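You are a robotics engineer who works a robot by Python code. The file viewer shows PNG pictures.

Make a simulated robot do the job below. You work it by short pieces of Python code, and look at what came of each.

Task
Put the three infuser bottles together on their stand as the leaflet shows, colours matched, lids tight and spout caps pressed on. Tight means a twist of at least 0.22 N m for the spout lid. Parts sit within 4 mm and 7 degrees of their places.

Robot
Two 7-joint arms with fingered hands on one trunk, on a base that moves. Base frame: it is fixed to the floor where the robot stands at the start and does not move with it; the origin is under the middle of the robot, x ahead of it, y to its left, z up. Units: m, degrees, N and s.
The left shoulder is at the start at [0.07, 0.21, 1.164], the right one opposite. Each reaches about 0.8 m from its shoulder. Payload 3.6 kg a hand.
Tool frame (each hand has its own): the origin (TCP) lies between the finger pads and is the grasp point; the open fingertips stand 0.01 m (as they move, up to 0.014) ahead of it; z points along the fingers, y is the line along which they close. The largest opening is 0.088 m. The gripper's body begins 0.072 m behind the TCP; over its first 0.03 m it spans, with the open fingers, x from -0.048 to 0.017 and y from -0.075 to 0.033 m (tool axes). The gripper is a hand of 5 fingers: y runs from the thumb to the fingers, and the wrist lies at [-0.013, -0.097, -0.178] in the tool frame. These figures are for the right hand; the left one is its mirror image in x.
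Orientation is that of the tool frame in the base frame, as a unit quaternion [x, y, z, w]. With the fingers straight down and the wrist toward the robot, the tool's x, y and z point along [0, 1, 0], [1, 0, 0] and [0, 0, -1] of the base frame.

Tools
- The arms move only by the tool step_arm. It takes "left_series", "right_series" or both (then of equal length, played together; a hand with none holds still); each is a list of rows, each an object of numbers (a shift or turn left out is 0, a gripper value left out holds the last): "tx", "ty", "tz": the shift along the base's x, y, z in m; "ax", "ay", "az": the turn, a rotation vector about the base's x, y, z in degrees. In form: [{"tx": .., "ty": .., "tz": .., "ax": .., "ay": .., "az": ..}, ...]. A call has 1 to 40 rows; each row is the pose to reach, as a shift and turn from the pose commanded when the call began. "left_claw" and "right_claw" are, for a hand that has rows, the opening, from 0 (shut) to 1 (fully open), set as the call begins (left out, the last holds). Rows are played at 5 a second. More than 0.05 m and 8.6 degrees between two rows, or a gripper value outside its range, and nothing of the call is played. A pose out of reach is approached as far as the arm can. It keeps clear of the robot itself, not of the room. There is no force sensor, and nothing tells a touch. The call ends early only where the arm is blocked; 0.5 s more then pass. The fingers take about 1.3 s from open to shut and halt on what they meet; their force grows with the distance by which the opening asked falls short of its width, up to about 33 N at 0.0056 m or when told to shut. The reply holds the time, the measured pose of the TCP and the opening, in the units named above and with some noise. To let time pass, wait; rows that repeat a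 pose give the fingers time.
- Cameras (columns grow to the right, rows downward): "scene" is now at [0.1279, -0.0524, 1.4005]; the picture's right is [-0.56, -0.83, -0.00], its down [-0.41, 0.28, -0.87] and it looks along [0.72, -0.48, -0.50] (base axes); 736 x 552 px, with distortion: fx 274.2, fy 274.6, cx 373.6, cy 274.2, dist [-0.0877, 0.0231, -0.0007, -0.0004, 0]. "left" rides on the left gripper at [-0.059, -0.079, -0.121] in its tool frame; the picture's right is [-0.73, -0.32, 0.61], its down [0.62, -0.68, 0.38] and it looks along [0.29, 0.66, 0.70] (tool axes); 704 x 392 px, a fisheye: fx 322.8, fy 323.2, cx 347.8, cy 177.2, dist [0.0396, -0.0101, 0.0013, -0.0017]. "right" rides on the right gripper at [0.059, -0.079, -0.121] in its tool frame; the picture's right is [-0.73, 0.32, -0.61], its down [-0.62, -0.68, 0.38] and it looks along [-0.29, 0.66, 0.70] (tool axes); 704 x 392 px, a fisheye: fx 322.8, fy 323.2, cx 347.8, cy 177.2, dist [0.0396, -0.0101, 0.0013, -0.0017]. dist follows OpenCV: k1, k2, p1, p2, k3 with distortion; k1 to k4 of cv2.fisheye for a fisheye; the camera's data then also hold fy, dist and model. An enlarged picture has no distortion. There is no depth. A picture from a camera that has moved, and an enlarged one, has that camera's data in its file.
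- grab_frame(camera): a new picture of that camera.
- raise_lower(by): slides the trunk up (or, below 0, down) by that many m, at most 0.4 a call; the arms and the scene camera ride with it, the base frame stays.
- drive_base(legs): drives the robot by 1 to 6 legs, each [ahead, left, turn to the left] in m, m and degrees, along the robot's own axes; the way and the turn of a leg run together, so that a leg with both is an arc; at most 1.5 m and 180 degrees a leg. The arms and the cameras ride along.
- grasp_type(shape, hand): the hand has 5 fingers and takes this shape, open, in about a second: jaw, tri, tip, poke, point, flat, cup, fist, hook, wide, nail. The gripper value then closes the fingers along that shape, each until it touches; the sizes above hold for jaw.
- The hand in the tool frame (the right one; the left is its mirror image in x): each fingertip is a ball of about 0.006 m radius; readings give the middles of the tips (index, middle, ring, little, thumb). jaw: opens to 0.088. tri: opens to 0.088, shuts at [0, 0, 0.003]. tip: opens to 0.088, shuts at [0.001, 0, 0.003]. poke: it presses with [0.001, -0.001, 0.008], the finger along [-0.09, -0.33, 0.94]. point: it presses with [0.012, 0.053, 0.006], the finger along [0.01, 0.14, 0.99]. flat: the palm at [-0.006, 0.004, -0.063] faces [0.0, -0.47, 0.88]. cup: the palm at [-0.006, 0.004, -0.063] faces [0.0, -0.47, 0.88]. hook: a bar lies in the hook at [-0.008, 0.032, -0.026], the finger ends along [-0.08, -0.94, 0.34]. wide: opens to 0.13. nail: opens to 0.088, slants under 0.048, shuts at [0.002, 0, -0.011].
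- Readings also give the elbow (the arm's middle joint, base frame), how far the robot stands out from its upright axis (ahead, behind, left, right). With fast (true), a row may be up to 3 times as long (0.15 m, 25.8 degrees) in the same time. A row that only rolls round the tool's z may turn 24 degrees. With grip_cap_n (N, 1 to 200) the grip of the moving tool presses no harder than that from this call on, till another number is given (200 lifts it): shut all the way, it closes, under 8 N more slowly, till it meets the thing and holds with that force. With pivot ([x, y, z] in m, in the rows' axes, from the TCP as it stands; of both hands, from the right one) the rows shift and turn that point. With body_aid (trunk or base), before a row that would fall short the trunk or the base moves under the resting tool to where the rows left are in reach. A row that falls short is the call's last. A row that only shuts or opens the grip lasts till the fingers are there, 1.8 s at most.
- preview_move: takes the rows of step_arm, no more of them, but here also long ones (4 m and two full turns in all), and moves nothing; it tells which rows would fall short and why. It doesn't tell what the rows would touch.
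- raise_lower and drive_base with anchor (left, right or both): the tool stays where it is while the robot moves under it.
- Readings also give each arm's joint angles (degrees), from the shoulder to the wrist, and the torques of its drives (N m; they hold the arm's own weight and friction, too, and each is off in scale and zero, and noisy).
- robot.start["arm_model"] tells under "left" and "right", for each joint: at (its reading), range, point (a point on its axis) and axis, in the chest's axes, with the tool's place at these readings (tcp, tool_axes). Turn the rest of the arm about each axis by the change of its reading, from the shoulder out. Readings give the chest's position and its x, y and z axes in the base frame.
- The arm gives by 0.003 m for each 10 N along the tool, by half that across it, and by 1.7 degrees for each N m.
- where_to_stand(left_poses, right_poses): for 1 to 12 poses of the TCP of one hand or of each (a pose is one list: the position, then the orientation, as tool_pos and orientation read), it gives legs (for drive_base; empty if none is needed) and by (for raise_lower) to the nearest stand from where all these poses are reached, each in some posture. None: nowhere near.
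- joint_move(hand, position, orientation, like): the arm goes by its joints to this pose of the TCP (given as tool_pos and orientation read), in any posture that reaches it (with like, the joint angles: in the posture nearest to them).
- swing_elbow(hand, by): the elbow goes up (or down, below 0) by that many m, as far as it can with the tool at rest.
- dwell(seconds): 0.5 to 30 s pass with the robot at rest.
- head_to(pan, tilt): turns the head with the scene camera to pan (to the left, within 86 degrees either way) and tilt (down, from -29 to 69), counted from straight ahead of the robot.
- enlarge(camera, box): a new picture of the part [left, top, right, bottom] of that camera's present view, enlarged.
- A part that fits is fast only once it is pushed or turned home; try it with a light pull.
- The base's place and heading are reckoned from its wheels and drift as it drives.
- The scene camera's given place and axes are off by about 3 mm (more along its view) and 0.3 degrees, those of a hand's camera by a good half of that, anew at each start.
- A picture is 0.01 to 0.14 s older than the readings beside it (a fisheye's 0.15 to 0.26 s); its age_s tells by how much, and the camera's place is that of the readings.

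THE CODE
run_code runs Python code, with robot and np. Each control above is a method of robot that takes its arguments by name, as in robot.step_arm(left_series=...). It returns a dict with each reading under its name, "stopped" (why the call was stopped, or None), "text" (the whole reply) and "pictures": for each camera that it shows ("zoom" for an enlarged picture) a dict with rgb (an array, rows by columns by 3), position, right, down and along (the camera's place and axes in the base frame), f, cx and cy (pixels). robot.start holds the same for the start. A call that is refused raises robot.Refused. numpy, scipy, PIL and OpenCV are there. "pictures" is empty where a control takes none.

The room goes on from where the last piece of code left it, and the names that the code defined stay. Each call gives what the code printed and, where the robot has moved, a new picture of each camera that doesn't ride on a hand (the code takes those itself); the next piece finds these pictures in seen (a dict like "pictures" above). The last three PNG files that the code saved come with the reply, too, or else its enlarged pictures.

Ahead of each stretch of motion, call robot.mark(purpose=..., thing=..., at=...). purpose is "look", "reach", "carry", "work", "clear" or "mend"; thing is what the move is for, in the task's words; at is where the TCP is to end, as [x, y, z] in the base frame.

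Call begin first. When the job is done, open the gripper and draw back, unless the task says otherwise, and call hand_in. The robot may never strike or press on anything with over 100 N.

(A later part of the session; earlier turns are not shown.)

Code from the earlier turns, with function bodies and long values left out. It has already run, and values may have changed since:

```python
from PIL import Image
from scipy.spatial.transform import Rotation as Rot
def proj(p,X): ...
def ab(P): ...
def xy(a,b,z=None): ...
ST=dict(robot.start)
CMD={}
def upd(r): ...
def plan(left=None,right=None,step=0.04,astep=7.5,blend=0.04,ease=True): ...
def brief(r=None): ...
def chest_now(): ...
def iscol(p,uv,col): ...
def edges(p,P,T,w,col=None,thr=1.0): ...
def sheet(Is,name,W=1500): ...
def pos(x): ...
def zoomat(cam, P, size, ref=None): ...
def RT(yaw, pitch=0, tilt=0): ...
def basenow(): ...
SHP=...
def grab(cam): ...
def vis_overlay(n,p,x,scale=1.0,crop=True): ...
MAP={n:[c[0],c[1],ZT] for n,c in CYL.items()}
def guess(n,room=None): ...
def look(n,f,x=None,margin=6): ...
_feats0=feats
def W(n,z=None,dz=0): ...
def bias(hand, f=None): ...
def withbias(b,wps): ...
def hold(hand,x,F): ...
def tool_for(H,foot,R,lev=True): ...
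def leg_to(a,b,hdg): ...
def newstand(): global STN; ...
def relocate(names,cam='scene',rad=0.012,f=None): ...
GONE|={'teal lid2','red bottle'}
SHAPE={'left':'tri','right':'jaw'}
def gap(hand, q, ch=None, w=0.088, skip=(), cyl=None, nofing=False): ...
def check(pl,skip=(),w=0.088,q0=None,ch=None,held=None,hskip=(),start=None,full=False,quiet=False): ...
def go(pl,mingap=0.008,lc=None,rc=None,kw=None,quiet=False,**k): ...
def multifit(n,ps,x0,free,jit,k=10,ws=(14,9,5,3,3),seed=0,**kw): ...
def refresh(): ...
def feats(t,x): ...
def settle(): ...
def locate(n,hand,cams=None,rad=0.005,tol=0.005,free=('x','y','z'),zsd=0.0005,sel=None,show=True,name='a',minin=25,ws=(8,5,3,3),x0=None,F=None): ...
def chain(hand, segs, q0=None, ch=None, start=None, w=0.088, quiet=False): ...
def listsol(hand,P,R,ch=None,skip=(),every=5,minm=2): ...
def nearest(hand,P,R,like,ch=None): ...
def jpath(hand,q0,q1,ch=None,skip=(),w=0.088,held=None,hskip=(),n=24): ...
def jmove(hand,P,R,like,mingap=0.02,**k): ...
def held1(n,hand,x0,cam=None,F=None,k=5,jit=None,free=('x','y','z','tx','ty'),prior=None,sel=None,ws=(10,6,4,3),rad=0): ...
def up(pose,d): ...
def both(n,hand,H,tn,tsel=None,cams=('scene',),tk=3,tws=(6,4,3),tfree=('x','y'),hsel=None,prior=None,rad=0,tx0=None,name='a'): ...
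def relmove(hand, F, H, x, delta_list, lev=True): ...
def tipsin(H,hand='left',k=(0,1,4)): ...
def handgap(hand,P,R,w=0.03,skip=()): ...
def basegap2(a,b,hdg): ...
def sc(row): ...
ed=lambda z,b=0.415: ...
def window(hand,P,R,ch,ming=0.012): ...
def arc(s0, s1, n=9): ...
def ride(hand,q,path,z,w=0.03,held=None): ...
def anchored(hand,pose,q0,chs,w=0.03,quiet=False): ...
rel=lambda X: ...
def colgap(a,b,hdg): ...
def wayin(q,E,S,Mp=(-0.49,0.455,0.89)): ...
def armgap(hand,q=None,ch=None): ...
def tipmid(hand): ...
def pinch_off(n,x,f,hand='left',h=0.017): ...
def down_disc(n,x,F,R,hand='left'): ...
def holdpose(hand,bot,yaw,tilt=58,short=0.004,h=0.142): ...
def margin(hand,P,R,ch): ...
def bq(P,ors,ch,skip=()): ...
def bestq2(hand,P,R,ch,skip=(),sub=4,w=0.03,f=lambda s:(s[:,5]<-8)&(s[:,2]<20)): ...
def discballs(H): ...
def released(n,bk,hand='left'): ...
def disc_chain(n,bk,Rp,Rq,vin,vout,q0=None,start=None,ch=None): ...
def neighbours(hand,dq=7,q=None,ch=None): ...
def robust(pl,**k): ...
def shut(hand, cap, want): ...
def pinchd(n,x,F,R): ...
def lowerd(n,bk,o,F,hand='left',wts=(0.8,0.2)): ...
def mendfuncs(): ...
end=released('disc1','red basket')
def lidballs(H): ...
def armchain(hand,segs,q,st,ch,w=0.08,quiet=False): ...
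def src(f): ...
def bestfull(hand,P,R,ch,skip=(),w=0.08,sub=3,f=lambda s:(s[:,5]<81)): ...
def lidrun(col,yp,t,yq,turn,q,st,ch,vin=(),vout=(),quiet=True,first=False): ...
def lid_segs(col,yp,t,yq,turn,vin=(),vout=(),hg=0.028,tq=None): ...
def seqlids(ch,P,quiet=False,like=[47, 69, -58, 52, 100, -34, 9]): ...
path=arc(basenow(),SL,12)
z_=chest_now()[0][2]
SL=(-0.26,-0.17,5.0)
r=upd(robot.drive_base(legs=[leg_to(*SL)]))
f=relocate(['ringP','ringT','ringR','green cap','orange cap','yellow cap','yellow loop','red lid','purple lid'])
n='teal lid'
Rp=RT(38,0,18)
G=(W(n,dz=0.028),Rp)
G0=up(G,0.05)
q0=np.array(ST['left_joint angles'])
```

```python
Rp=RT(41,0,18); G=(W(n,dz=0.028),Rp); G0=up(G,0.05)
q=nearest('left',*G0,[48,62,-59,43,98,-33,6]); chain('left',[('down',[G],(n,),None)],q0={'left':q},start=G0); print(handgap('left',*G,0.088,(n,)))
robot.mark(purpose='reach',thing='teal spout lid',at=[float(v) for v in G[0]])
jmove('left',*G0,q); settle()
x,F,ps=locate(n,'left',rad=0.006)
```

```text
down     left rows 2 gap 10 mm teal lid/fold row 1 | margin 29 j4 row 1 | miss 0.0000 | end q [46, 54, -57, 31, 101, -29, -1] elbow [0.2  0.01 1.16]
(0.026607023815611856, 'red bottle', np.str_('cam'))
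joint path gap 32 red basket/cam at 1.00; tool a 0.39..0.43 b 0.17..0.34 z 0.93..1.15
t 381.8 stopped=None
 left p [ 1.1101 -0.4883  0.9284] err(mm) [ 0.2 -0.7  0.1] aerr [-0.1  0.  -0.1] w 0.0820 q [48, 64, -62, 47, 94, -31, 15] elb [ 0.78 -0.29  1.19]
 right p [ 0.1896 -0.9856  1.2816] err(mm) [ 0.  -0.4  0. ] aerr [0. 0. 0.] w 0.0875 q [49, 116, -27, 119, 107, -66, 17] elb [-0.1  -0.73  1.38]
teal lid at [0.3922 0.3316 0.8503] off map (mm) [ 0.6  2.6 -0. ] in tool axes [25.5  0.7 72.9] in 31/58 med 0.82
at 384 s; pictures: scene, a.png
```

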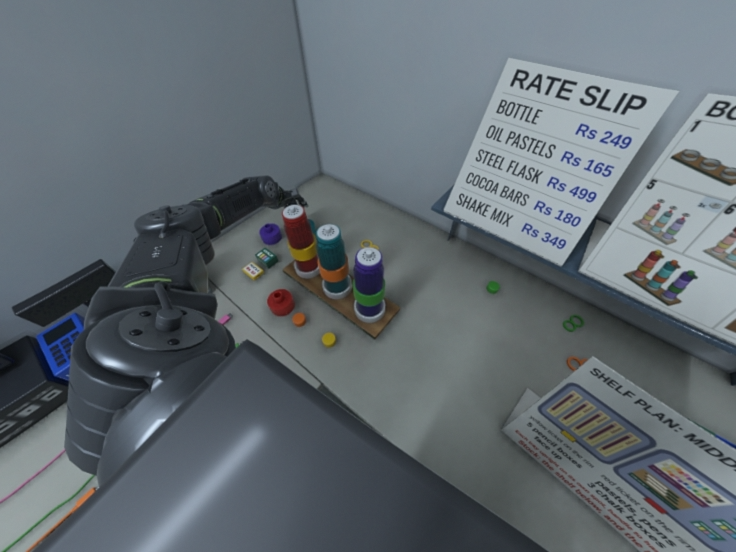

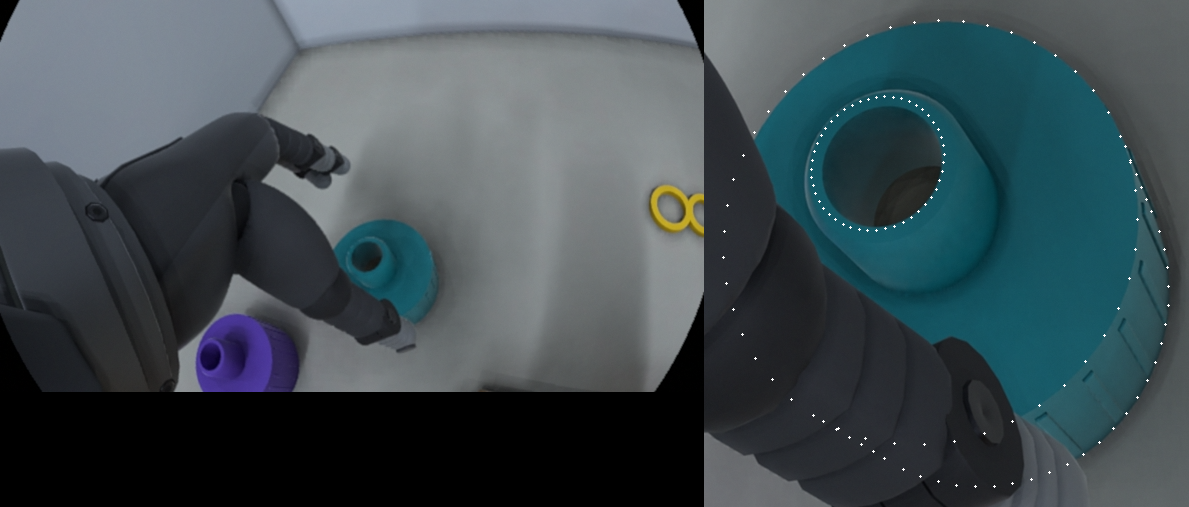

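```python
print(feats('lid',x)); print(SHP['lid']); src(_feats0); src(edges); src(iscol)
```

```text
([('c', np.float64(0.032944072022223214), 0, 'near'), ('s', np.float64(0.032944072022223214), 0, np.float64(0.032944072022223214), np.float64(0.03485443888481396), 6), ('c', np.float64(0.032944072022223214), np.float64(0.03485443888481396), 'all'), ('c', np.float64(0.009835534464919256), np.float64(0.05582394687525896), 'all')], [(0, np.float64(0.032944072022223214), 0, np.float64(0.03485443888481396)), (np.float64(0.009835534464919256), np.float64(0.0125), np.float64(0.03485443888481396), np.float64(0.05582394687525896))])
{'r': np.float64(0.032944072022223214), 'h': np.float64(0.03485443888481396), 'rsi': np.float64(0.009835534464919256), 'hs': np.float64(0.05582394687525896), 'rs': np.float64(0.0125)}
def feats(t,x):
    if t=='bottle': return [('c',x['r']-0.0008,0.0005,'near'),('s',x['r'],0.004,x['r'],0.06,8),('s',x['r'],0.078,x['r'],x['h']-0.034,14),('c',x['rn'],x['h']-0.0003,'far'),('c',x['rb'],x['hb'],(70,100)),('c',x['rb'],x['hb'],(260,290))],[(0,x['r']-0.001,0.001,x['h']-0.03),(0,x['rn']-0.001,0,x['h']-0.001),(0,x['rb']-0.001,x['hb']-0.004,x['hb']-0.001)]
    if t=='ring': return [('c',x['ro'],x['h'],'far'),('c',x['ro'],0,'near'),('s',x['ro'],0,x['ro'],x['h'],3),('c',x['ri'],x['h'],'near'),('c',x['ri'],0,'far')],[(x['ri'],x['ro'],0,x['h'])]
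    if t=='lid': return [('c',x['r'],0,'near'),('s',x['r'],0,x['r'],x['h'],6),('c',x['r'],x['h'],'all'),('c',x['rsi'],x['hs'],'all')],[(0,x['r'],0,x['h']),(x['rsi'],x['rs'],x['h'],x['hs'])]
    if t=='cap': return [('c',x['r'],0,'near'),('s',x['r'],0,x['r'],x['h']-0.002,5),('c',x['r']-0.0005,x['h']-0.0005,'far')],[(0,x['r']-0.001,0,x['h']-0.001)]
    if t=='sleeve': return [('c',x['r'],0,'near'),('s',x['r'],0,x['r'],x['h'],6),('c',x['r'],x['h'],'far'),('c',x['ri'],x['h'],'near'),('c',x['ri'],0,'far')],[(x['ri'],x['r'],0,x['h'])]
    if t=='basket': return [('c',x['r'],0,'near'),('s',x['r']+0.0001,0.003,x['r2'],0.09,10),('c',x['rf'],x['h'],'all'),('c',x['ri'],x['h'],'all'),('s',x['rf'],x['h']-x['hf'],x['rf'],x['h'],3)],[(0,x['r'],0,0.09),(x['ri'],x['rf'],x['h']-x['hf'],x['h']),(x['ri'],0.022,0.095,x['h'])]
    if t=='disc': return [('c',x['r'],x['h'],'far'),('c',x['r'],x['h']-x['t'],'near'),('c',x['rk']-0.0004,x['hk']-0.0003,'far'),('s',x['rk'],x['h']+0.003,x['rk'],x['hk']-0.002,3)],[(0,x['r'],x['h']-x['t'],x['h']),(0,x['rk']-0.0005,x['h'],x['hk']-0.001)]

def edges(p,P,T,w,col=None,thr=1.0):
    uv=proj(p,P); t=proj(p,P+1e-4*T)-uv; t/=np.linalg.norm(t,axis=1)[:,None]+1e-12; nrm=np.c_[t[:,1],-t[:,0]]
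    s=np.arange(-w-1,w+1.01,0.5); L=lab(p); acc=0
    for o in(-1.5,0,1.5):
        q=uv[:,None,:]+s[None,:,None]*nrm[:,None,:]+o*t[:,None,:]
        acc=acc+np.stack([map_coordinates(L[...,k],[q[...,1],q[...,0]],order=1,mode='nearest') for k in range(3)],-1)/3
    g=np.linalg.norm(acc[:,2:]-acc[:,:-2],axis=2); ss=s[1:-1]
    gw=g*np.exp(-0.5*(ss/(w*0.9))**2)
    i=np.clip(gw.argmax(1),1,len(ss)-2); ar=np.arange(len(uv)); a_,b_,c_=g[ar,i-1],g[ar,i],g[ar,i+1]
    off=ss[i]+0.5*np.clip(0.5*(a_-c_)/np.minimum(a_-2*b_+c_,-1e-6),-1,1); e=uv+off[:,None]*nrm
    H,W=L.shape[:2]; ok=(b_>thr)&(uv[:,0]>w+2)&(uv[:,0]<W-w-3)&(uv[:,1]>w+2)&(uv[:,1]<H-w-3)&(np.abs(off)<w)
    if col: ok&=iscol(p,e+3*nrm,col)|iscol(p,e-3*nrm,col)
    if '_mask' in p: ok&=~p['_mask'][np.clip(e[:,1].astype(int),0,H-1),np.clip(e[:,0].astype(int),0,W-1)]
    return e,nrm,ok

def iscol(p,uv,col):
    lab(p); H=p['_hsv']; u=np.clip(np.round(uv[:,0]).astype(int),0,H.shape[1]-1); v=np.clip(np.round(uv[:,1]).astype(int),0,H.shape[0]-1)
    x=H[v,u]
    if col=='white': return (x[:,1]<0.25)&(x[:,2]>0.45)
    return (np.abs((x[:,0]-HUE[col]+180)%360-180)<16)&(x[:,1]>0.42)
at 384 s; pictures: none, as the robot has not moved
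```

```python
_feats2=feats
def feats(t,x):
    if t=='lid': return [('c',x['r'],0,'near'),('s',x['r'],0,x['r'],x['h'],6),('c',x['r'],x['h'],'all'),('c',x['rsi'],x['hs'],'all'),('c',x['rs']-0.0003,x['hs']-0.0003,(125,235)),('c',x['rs'],x['h'],'near')],[(0,x['r'],0,x['h']),(x['rsi']+0.0002,x['rs']-0.0005,x['h'],x['hs']-0.0004)]
    return _feats2(t,x)
SHP['lid'].update(rsi=0.009,rs=0.0115)
x0={k:x[k] for k in 'xyz'}
y=multifit(n,ps,{**x0,'hs':0.0558,'rsi':0.009,'rs':0.0115},['x','y','rsi','rs','hs','h'],dict(hs=0.001,rsi=0.0003,rs=0.0003),k=8,ws=(8,5,3,3))
print({k:round(float(y[k])*1000,2) for k in ('rsi','rs','hs','h','r')},y['_sd'],ab(pos(y)))
I=vis_overlay(n,ps[0],y,scale=1.6); I.save('a.png')
```

```text
[121, 121, 121, 121, 121, 121, 121, 121] 135 0.18
{'rsi': 8.91, 'rs': 11.9, 'hs': 54.34, 'h': 34.28, 'r': 32.94} {'x': np.float64(0.04065386703379949), 'y': np.float64(0.017848853287015968), 'rsi': np.float64(0.016139210057492363), 'rs': np.float64(0.029246133929310948), 'hs': np.float64(0.08800211103212136), 'h': np.float64(0.0909389738107577)} [0.3922 0.3318 0.8503]
at 384 s; pictures: a.png
```

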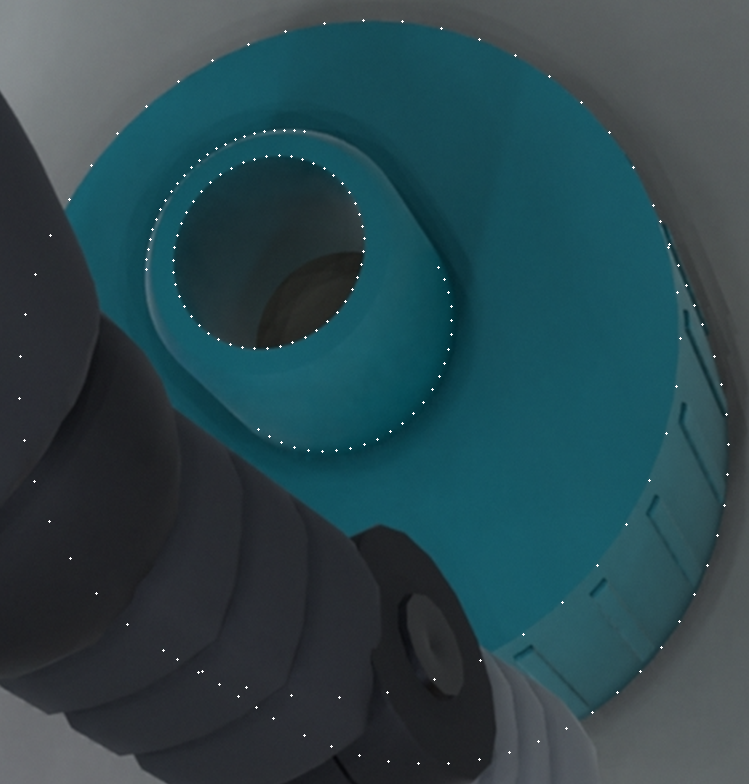

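```python
SHP['lid'].update(rsi=0.00891,rs=0.0119,hs=0.05434,h=0.03428)
def down_lid(n,x,F,R,hand='left',ht=0.0245):
    b=bias(hand,F[hand]); P=pos(x)+[0,0,ht]-R.apply([0,0,0.003])
    go(plan(**{hand:withbias(b,[(P+[0,0,0.022],R),(P,R)])},blend=0.01),mingap=0.005,skip=(n,),w=0.088); settle()
    x2,F2,ps=locate(n,hand,x0={k:x[k] for k in 'xyz'},rad=0,tol=0.005); H=hold(hand,x2,F2); tipsin(H,hand); return x2,F2,H
x,F,H=down_lid(n,y,F,Rp)
```

```text
left rows 2 gap 11 mm teal lid/fold row 1 | margin 27 j4 row 1 | miss 0.0000 | end q [47, 54, -57, 29, 103, -30, -4] elbow [0.2  0.01 1.16]
t 387.0 stopped=None
 left p [ 1.1105 -0.4859  0.8774] err(mm) [-0.9 -0.7 -1. ] aerr [-0.  -0.  -0.3] w 0.0820 q [45, 55, -56, 32, 102, -29, -2] elb [ 0.78 -0.32  1.16]
 right p [ 0.1893 -0.9854  1.2816] err(mm) [-0.3 -0.2  0. ] aerr [ 0.  -0.1  0.1] w 0.0875 q [49, 116, -27, 119, 107, -66, 17] elb [-0.1  -0.73  1.38]
NOTE ["left joints allow a turn about the tool's z of: [0.0, 0.0]"]
teal lid at [0.3914 0.3324 0.8495] off map (mm) [-0.3 -1.  -0.7] in tool axes [ 7.3  0.7 25.3] in 89/122 med 0.34 
tips: height [25.4 21.4 25.3] radius [47.4 49.5 51. ]
at 389 s; pictures: scene, a.png
```

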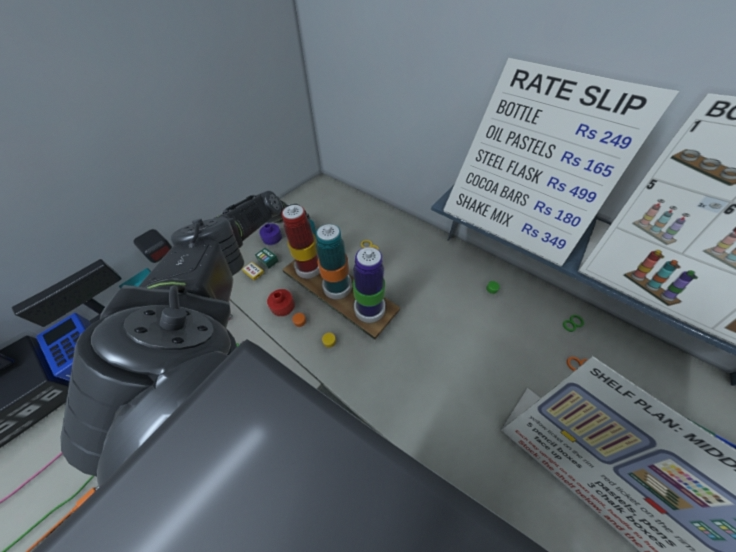

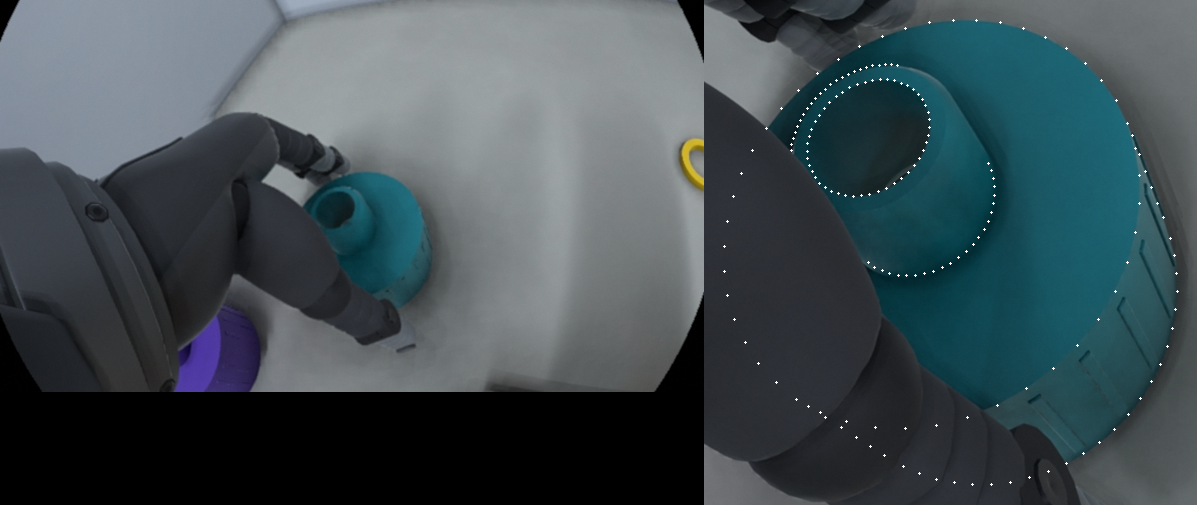

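```python
shut('left',8,0.081); settle()
x2,H,F,I=held1(n,'left',H,k=4); tipsin(H); print(ST['left_fingertips']); sheet([Image.fromarray(F['left']['rgb']),I],'a')
```

```text
t 392.4 width 0.068 tips [[-0.0071, 0.044, 0.0039], [0.0082, 0.0364, 0.0026], [0.0205, -0.0063, -0.0465], [0.0309, -0.007, -0.0524], [-0.0004, -0.0368, 0.0031]] torq [12.02, 9.87, 3.28, 0.94, 0.11, 0.51, 0.0] None
tip distance 80.8
[104, 104, 104, 26] 115 0.36
  left teal lid room [0.3921 0.3343 0.8491] lean [0.08 0.1 ] in tool [ 6.8  2.5 25.8] [-0.305  0.001 -0.952] sd {'x': 0.1, 'y': 0.08, 'z': 0.1, 'tx': 1.33, 'ty': 1.55} 
tips: height [23.7 21.6 24.6] radius [38.4 36.9 37. ]
[[-0.0067, 0.0403, 0.0053], [0.0081, 0.0384, 0.0028], [0.021, -0.0058, -0.0511], [0.0302, -0.0074, -0.0557], [-0.0004, -0.0345, 0.0022]]
at 393 s; pictures: scene, a.png
```

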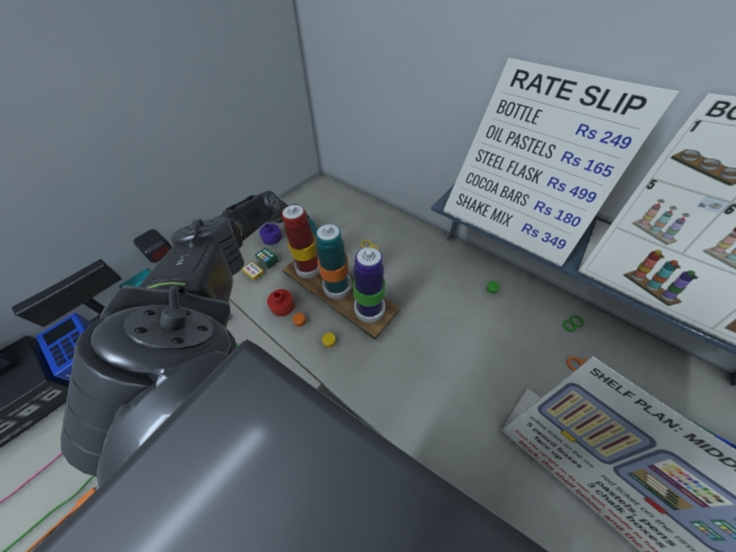

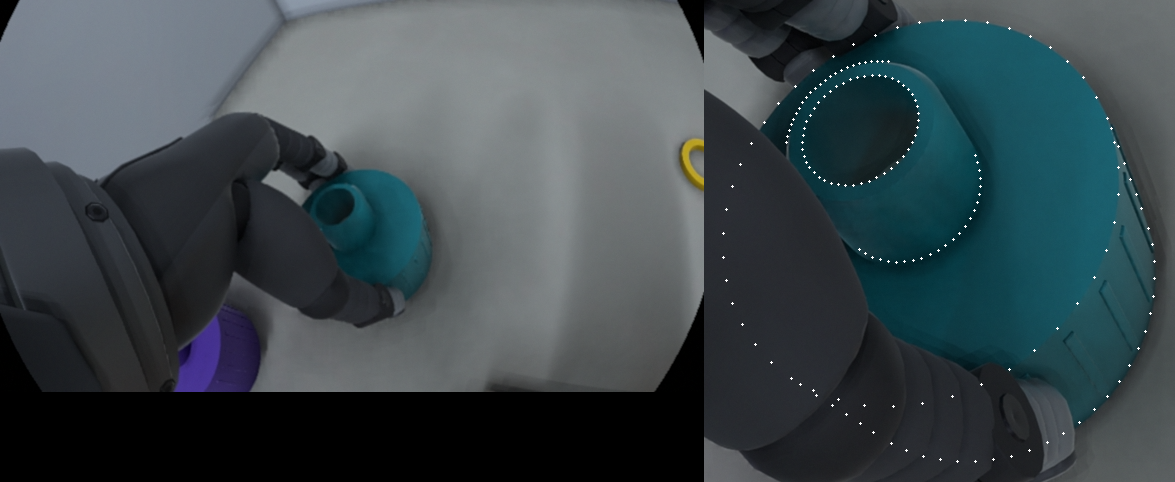

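```python
def lid_top(bot,H,yq,t,dz=0.197+0.030): return tool_for(H,W(bot,dz=dz),RT(yq,0,t))
bot='teal bottle'; top=lid_top(bot,H,25,18)
wp=[up(CMD['left'],0.06),(xy(0.388,0.335,1.08),RT(39,0,18)),(xy(0.33,0.325,1.15),RT(37,0,18)),(xy(0.22,0.275,1.15),RT(31,0,18)),up(top,0.012),top]
GONE.add(n); refresh()
pl=plan(left=wp,blend=0.03); robust(pl,w=0.07,held={'left':lidballs(H)},hskip=('table',))
robot.mark(purpose='carry',thing='teal spout lid',at=[float(v) for v in top[0]-[0,0,0.043]])
go(pl,mingap=0.005,w=0.07,held={'left':lidballs(H)},hskip=('table',)); settle()
o,F=both(n,'left',H,'teal basket')
```

```text
left gap 19 margin 15 miss 0.000 end [62, 100, -65, 129, 69, -50, 65]
   left gap 19 margin 15 miss 0.000 end [74, 100, -75, 129, 69, -52, 64]
   left gap 19 margin 15 miss 0.000 end [51, 102, -56, 129, 69, -48, 66]
left rows 15 gap 27 mm table/finger row 0 | margin 15 j4 row 14 | miss 0.0000 | end q [62, 100, -65, 129, 69, -50, 65] elbow [ 0.26 -0.17  1.31] | held gap 19 disc2 row 14
t 397.2 stopped=None
 left p [ 0.8429 -0.5313  1.1208] err(mm) [-0.9 -0.3 -0.3] aerr [-0.1  0.3  0. ] w 0.0621 q [60, 101, -63, 130, 69, -49, 66] elb [ 0.72 -0.14  1.32]
 right p [ 0.1892 -0.9857  1.2814] err(mm) [-0.4 -0.5 -0.2] aerr [ 0.  -0.1  0.1] w 0.0875 q [48, 115, -27, 119, 106, -67, 17] elb [-0.1  -0.73  1.39]
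NOTE ["left joints allow a turn about the tool's z of: [110.0, -30.0]"]
[105, 105, 105, 104, 39] 119 0.39
  left teal lid room [0.1418 0.2256 1.0944] lean [ 0.94 -0.22] in tool [ 6.2  2.1 25.7] [-0.305  0.015 -0.952] sd {'x': 0.07, 'y': 0.09, 'z': 0.1, 'tx': 1.28, 'ty': 1.51} 
[7, 7, 6] 14 1.14
    teal basket [0.144  0.2266 0.9548] sd {'x': 0.05, 'y': 0.1} part minus target (a,b,z mm) [ -2.2  -1.  139.7]
[122, 122, 121, 121, 121] 136 0.35
  scene teal lid room [0.141  0.2237 1.0958] lean [ 1.55 -0.17] in tool [ 5.9  0.1 24.4] [-0.299  0.024 -0.954] sd {'x': 0.33, 'y': 0.09, 'z': 0.26, 'tx': 2.25, 'ty': 1.85} 
[38, 38, 38] 59 0.58
    teal basket [0.1452 0.2273 0.9548] sd {'x': 0.07, 'y': 0.05} part minus target (a,b,z mm) [ -4.1  -3.6 141. ]
at 398 s; pictures: scene, a.png
```

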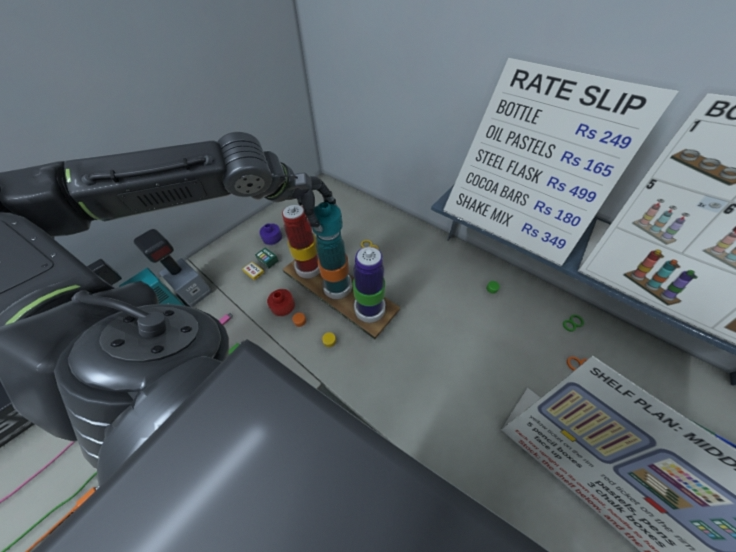

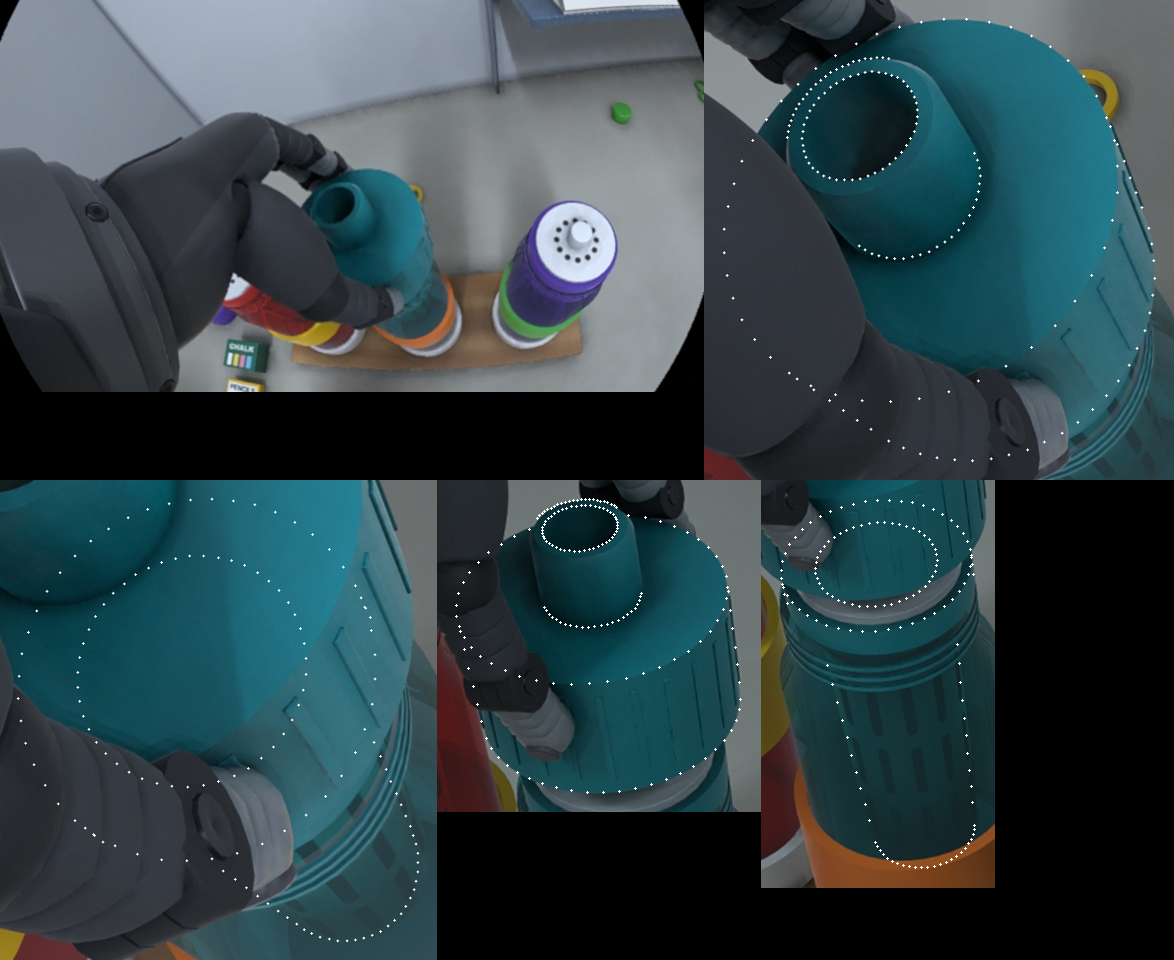

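```python
def marks(names,cam,f,free=('x','y'),show=None,k=3):
    out={}; Is=[]
    for m in names:
        g=guess(m)
        try:
            p_=look(m,f,g); xb=multifit(m,[p_],g,free,dict(x=0.001,y=0.001),k=k,ws=(8,5,3),prior={'z':0.002})
        except Exception as e: print(m,'fail',e); continue
        d=ab(pos(xb))-np.array(MAP[m][:3]); out[m]=xb; print('  ',cam,m,'off map a,b,z',np.round(d*1000,1),'in %d/%d'%(xb['_in'],xb['_n']),{k_:round(float(v),2) for k_,v in xb['_sd'].items()}); I=vis_overlay(m,p_,xb); I.thumbnail((480,480)); Is.append(I)
    if show: sheet(Is,show)
    return out
mL=marks(['teal bottle','orange sleeve','purple bottle','purple basket','disc3','green sleeve'],'left',F['left'],show='a')
mS=marks(['teal bottle','orange sleeve','purple bottle','disc3','disc1','red bottle'],'scene',F['scene'],show='b')
```

```text
[4, 2, 2] 5 0.34
   left teal bottle off map a,b,z [-0.6  0.   0. ] in 4/5 {'x': 0.09, 'y': 0.14}
[60, 60, 60] 62 0.24
   left orange sleeve off map a,b,z [-0.8  0.1  0. ] in 60/62 {'x': 0.02, 'y': 0.02}
[14, 14, 12] 21 0.83
   left purple bottle off map a,b,z [ 0.5 -0.3  0. ] in 14/21 {'x': 0.06, 'y': 0.08}
[33, 33, 18] 72 1.06
   left purple basket off map a,b,z [-1.7  1.8  0. ] in 33/72 {'x': 0.03, 'y': 0.05}
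[19, 18, 18] 34 0.94
   left disc3 off map a,b,z [ 0.6 -0.5  0. ] in 19/34 {'x': 0.03, 'y': 0.05}
[37, 37, 10] 39 0.34
   left green sleeve off map a,b,z [-2.1  0.2  0. ] in 37/39 {'x': 0.04, 'y': 0.04}
[21, 21, 19] 38 0.88
   scene teal bottle off map a,b,z [-0.2 -1.   0. ] in 21/38 {'x': 0.15, 'y': 0.1}
[61, 61, 61] 62 0.25
   scene orange sleeve off map a,b,z [ 0.6 -0.3  0. ] in 61/62 {'x': 0.05, 'y': 0.04}
[15, 14, 13] 33 1.23
   scene purple bottle off map a,b,z [ 2.1 -1.2  0. ] in 15/33 {'x': 0.17, 'y': 0.13}
[77, 77, 77] 78 0.22
   scene disc3 off map a,b,z [-0.7  1.7  0. ] in 77/78 {'x': 0.03, 'y': 0.03}
[75, 75, 75] 77 0.26
   scene disc1 off map a,b,z [1.4 0.1 0. ] in 75/77 {'x': 0.05, 'y': 0.04}
[32, 32, 32] 53 0.8
   scene red bottle off map a,b,z [0.  0.4 0. ] in 32/53 {'x': 0.14, 'y': 0.1}
at 398 s; pictures: a.png, b.png
```

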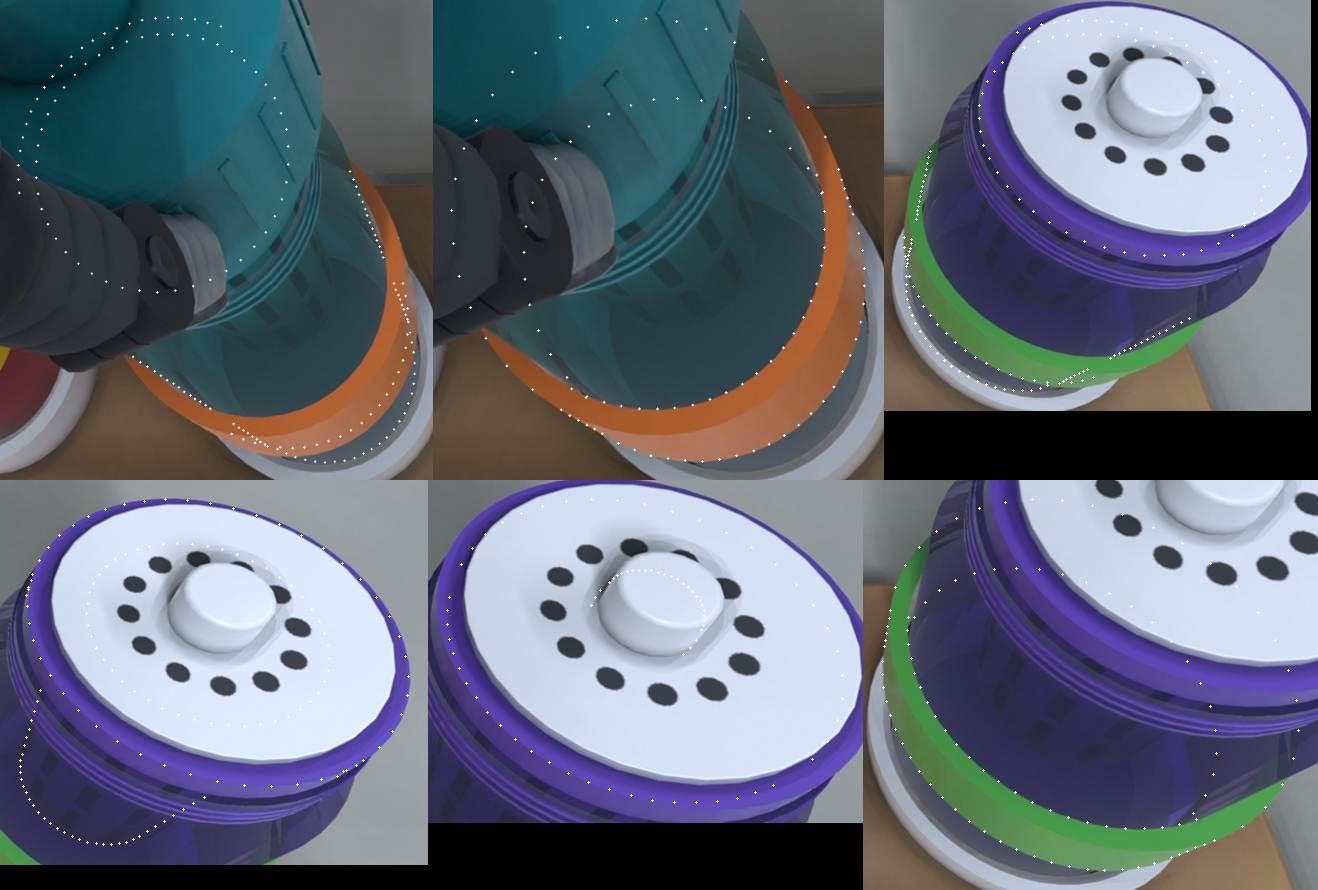

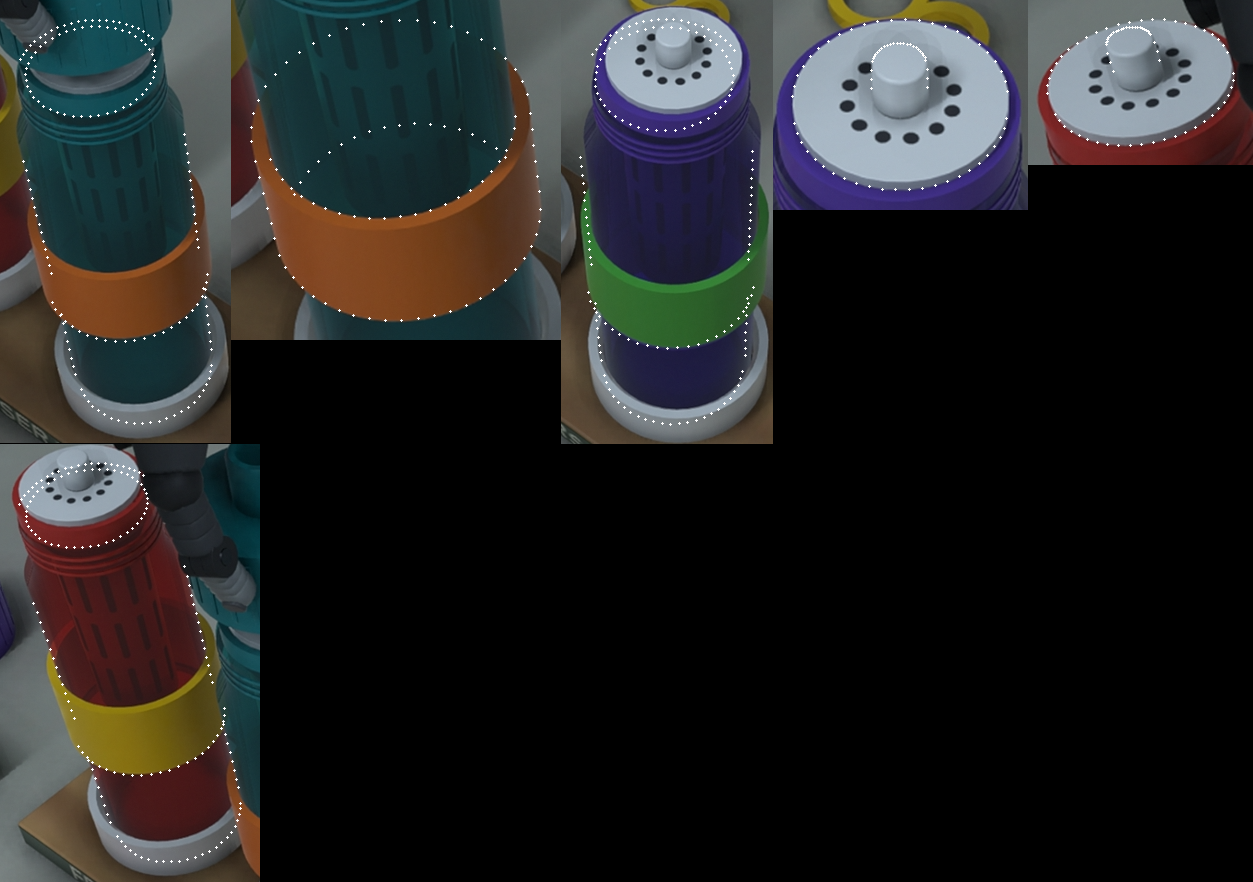

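```python
def rv(da,db,dz=0.): return xy(da,db,0)-xy(0,0,0)+np.array([0,0,dz])
xh,H,_=o['left']; d=rv(0.0019,0.0003)
wps,b=relmove('left',F,H,xh,[d+[0,0,-0.004],d+[0,0,1.078-xh['z']]])
sk=(bot,'teal basket','disc2')
go(plan(left=wps,blend=0.003),mingap=0.005,skip=sk,w=0.07); settle()
def lidlook(n,hand,H,names,snames=None,name='a'):
    F={c:grab(c) for c in (hand,'scene')}; xh,H2,_,I=held1(n,hand,H,hand,F,k=3); xs,_,_,I2=held1(n,hand,H2,'scene',F,k=3)
    al=pos(xs)-F['scene']['position']; al/=np.linalg.norm(al); print('  scene lid at the hand camera height',ab(pos(xs)+al*(xh['z']-xs['z'])/al[2]))
    marks(names,hand,F[hand],k=2); 
    if snames: marks(snames,'scene',F['scene'],k=2)
    z=zoomat('scene',pos(xh)+[0,0,0.005],0.14,F['scene']) if False else None
    for J in (I,I2): J.thumbnail((480,480))
    sheet([Image.fromarray(F[hand]['rgb']),I,I2],name); return xh,H2,F
xh,H,F=lidlook(n,'left',H,['orange sleeve','green sleeve'],['orange sleeve'])
```

```text
left rows 1 gap 43 mm disc2 knob/fold row 0 | margin 14 j4 row 0 | miss 0.0000 | end q [58, 100, -65, 130, 64, -47, 68] elbow [ 0.26 -0.17  1.31]
t 398.4 stopped=None
 left p [ 0.8439 -0.53    1.1044] err(mm) [-1.2  0.1 -0.3] aerr [-0.3  0.2 -0.1] w 0.0621 q [58, 102, -66, 130, 64, -46, 68] elb [ 0.72 -0.14  1.32]
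 right p [ 0.1891 -0.9856  1.2814] err(mm) [-0.5 -0.4 -0.2] aerr [ 0.  -0.1  0.1] w 0.0875 q [48, 115, -27, 119, 106, -67, 17] elb [-0.1  -0.73  1.39]
NOTE ["left joints allow a turn about the tool's z of: [20.0, -30.0]"]
[101, 100, 100] 122 0.35
  left teal lid room [0.1435 0.2246 1.0779] lean [-0.    0.04] in tool [ 6.2  2.  25.7] [-0.304  0.016 -0.952] sd {'x': 0.07, 'y': 0.09, 'z': 0.1, 'tx': 1.26, 'ty': 1.56} 
[115, 114, 109] 134 0.29
  scene teal lid room [0.1428 0.2234 1.0789] lean [0.67 0.13] in tool [ 5.7  0.7 24.8] [-0.297  0.025 -0.955] sd {'x': 0.33, 'y': 0.09, 'z': 0.27, 'tx': 2.42, 'ty': 1.92} 
  scene lid at the hand camera height [0.1436 0.2241 1.0779]
[61, 61] 61 0.21
   left orange sleeve off map a,b,z [-0.3 -0.5  0. ] in 61/61 {'x': 0.02, 'y': 0.02}
[37, 37] 41 0.41
   left green sleeve off map a,b,z [-1.7 -0.1  0. ] in 37/41 {'x': 0.04, 'y': 0.04}
[60, 60] 62 0.27
   scene orange sleeve off map a,b,z [ 0.6 -0.3  0. ] in 60/62 {'x': 0.05, 'y': 0.04}
at 399 s; pictures: scene, a.png
```

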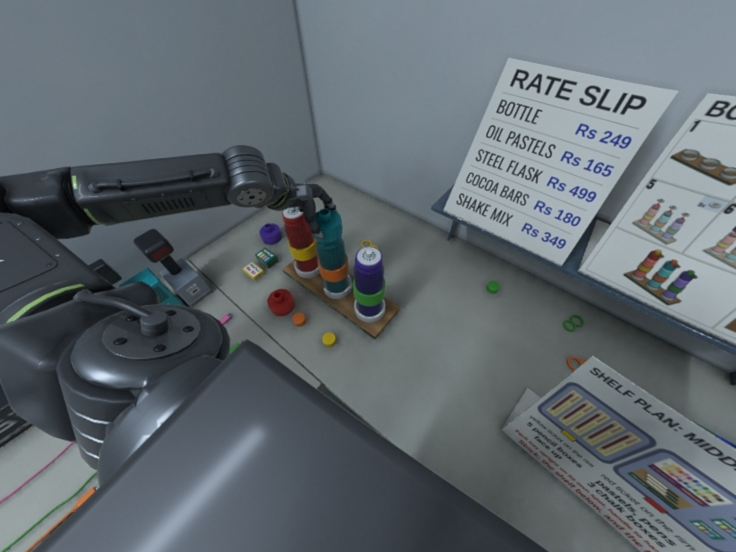

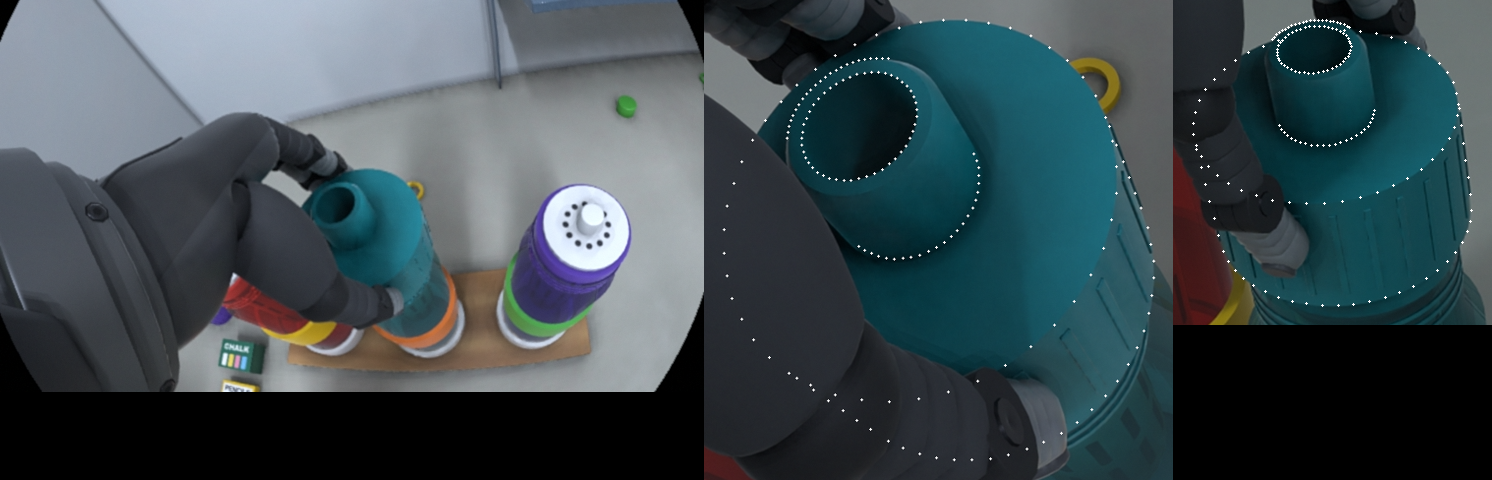

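```python
d=rv(0.0006,0.001)
wps,b=relmove('left',F,H,xh,[d+[0,0,-0.003],d+[0,0,1.052-xh['z']]])
H0=H
go(plan(left=wps,blend=0.002,step=0.008),mingap=0.005,skip=sk,w=0.07); settle(); print(ST['left_joint torques'])
xh,H,F=lidlook(n,'left',H,['orange sleeve','green sleeve'],['orange sleeve']); print('slip',np.round((H['c']-H0['c'])*1000,1))
```

```text
left rows 5 gap 22 mm disc2/fold row 4 | margin 14 j4 row 0 | miss 0.0001 | end q [56, 99, -68, 129, 58, -44, 71] elbow [ 0.26 -0.16  1.31]
t 400.4 stopped=None
 left p [ 0.8452 -0.5312  1.0817] err(mm) [-1.  -0.6  3. ] aerr [-0.  -0.1 -0.1] w 0.0618 q [56, 100, -68, 129, 59, -43, 70] elb [ 0.72 -0.15  1.31]
 right p [ 0.1886 -0.9861  1.2813] err(mm) [-1.  -0.9 -0.3] aerr [ 0.  -0.1  0.1] w 0.0875 q [48, 115, -27, 119, 106, -67, 17] elb [-0.1  -0.73  1.39]
NOTE ["left joints allow a turn about the tool's z of: [20.0, -40.0]"]
[1.66, 5.79, 3.09, -0.26, -0.02, -0.43, -0.08]
[106, 106, 106] 121 0.33
  left teal lid room [0.1437 0.2244 1.056 ] lean [0.3  0.15] in tool [ 5.   0.9 24.6] [-0.294  0.019 -0.956] sd {'x': 0.06, 'y': 0.09, 'z': 0.09, 'tx': 1.24, 'ty': 1.56} 
[117, 116, 115] 134 0.34
  scene teal lid room [0.1427 0.2239 1.0581] lean [0.64 0.08] in tool [ 3.7  0.1 22.8] [-0.291  0.025 -0.956] sd {'x': 0.34, 'y': 0.1, 'z': 0.31, 'tx': 2.46, 'ty': 2.06} 
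  scene lid at the hand camera height [0.1444 0.2252 1.056 ]
[57, 57] 58 0.18
   left orange sleeve off map a,b,z [-0.3 -1.2  0. ] in 57/58 {'x': 0.02, 'y': 0.02}
[41, 41] 41 0.33
   left green sleeve off map a,b,z [-1.5 -1.4  0. ] in 41/41 {'x': 0.04, 'y': 0.04}
[59, 59] 62 0.3
   scene orange sleeve off map a,b,z [0.6 0.2 0. ] in 59/62 {'x': 0.05, 'y': 0.04}
slip [-1.1 -1.1 -1.1]
at 401 s; pictures: scene, a.png
```

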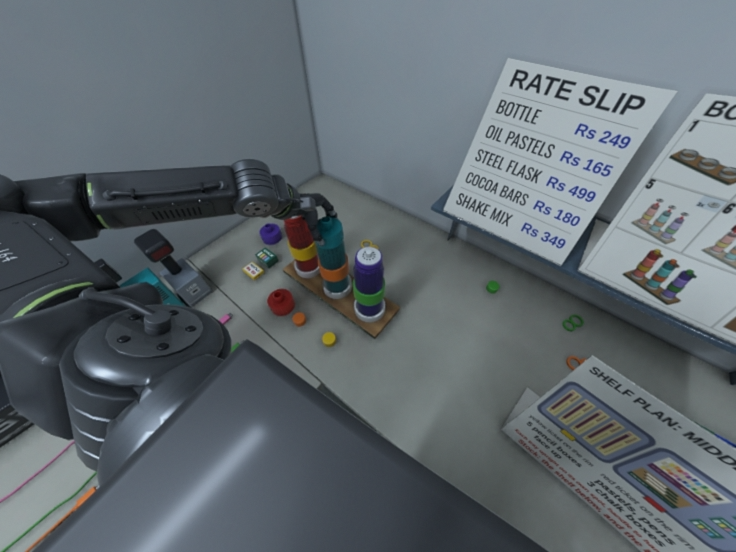

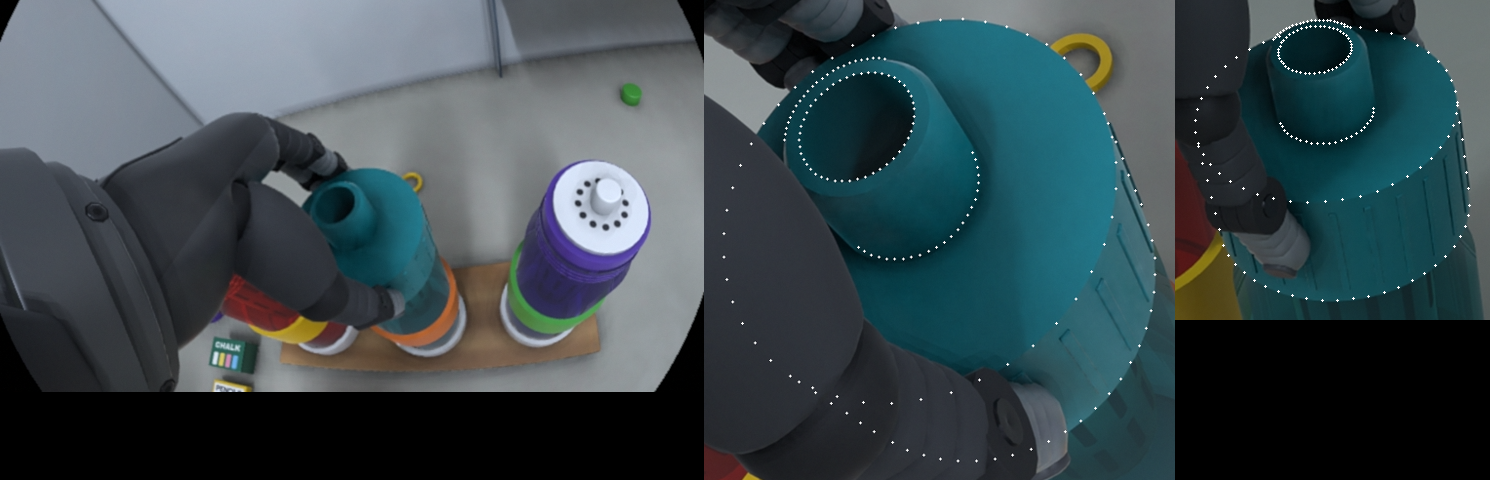

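```python
def turn_wps(hand,axisP,deg,dz0=0.,dz1=0.,dxy=(0,0,0),start=None):
    # commanded poses that turn the tool about the upright line through axisP (in commanded coordinates); deg<0 is clockwise from above
    p,R=start or CMD[hand]; k=max(2,int(np.ceil(abs(deg)/5))); out=[]
    for u in np.linspace(0,1,k+1)[1:]:
        Q=Rot.from_euler('z',deg*u,degrees=True); v=p-axisP; v[2]=0; c=np.array([axisP[0],axisP[1],p[2]])
        out.append((c+Q.apply(v)+np.array(dxy)*min(1,u*4)+[0,0,dz0*min(1,u*4)+dz1*u],Q*R))
    return out
def zs_(P,size,f=None):
    f=f or grab('scene'); uv=proj(f,np.array([P]))[0]; d=np.linalg.norm(P-f['position']); h=size/d*275/2
    box=[int(max(0,uv[0]-h*4/3)),int(max(0,uv[1]-h)),int(min(736,uv[0]+h*4/3)),int(min(552,uv[1]+h))]
    return Image.fromarray(robot.enlarge(camera='scene',box=box)['pictures']['zoom']['rgb'])
Ia=zs_(W(bot,dz=0.17),0.17)
axP=CMD['left'][0]+CMD['left'][1].apply(H['c']+0.025*H['ax'])
wps=turn_wps('left',axP,-55,dz0=0.001,dz1=-0.0005)
robot.mark(purpose='work',thing='teal spout lid',at=[float(v) for v in wps[-1][0]])
go(plan(left=wps,blend=0.0),mingap=0.005,skip=sk,w=0.07); settle(); print(ST['left_joint torques']); H0=H
xh,H,F=lidlook(n,'left',H,['orange sleeve'],['orange sleeve']); print('slip',np.round((H['c']-H0['c'])*1000,1))
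sheet([Ia,zs_(W(bot,dz=0.17),0.17)],'b')
```

```text
Traceback (most recent call last):
  File "code228", line 12, in <module>
    Ia=zs_(W(bot,dz=0.17),0.17)
  File "code228", line 10, in zs_
    box=[int(max(0,uv[0]-h*4/3)),int(max(0,uv[1]-h)),int(min(736,uv[0]+h*4/3)),int(min(552,uv[1]+h))]
                   ~~^^^
IndexError: invalid index to scalar variable.
at 401 s; pictures: none, as the robot has not moved
```

```python
def zs_(P,size,f=None):
    f=f or grab('scene'); uv=np.ravel(proj(f,np.array(P))); d=np.linalg.norm(P-f['position']); h=size/d*275/2
    box=[int(max(0,uv[0]-h*4/3)),int(max(0,uv[1]-h)),int(min(736,uv[0]+h*4/3)),int(min(552,uv[1]+h))]
    return Image.fromarray(robot.enlarge(camera='scene',box=box)['pictures']['zoom']['rgb'])
Ia=zs_(W(bot,dz=0.17),0.17)
axP=CMD['left'][0]+CMD['left'][1].apply(H['c']+0.025*H['ax'])
wps=turn_wps('left',axP,-55,dz0=0.001,dz1=-0.0005)
robot.mark(purpose='work',thing='teal spout lid',at=[float(v) for v in wps[-1][0]])
go(plan(left=wps,blend=0.0),mingap=0.005,skip=sk,w=0.07); settle(); print(ST['left_joint torques']); H0=H
xh,H,F=lidlook(n,'left',H,['orange sleeve'],['orange sleeve']); print('slip',np.round((H['c']-H0['c'])*1000,1))
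sheet([Ia,zs_(W(bot,dz=0.17),0.17)],'b')
```

```text
left rows 9 gap 22 mm disc2/fold row 0 | margin 16 j4 row 0 | miss 0.0001 | end q [58, 90, -66, 102, 122, -55, -29] elbow [ 0.26 -0.12  1.28]
t 403.3 stopped=None
 left p [ 0.8479 -0.5318  1.0809] err(mm) [-0.5  0.   1.7] aerr [ 0.2 -0.3  0.2] w 0.0618 q [57, 90, -64, 103, 122, -55, -29] elb [ 0.75 -0.18  1.28]
 right p [ 0.1888 -0.9849  1.2816] err(mm) [-0.8  0.3  0. ] aerr [ 0.  -0.1  0.1] w 0.0875 q [48, 115, -27, 119, 106, -67, 17] elb [-0.1  -0.73  1.39]
NOTE ["left joints allow a turn about the tool's z of: [40.0, -70.0]"]
[5.22, 6.38, 5.69, -0.28, -0.13, 0.17, -0.13]
[122, 121, 120] 141 0.41
  left teal lid room [0.1449 0.2241 1.0563] lean [ 0.38 -0.1 ] in tool [ 4.9  0.7 24.4] [-0.291  0.018 -0.957] sd {'x': 0.05, 'y': 0.08, 'z': 0.09, 'tx': 1.29, 'ty': 1.18} 
[145, 144, 144] 172 0.34
  scene teal lid room [0.1443 0.2247 1.0574] lean [ 0.8  -0.02] in tool [ 4.3  1.6 23.5] [-0.284  0.017 -0.959] sd {'x': 0.3, 'y': 0.07, 'z': 0.26, 'tx': 2.16, 'ty': 1.48} 
  scene lid at the hand camera height [0.1451 0.2254 1.0563]
[58, 58] 64 0.51
   left orange sleeve off map a,b,z [ 0.1 -1.4  0. ] in 58/64 {'x': 0.03, 'y': 0.03}
[53, 53] 60 0.36
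   scene orange sleeve off map a,b,z [1.6 0.3 0. ] in 53/60 {'x': 0.06, 'y': 0.04}
slip [-0.1 -0.2 -0.2]
at 404 s; pictures: scene, a.png, b.png
```

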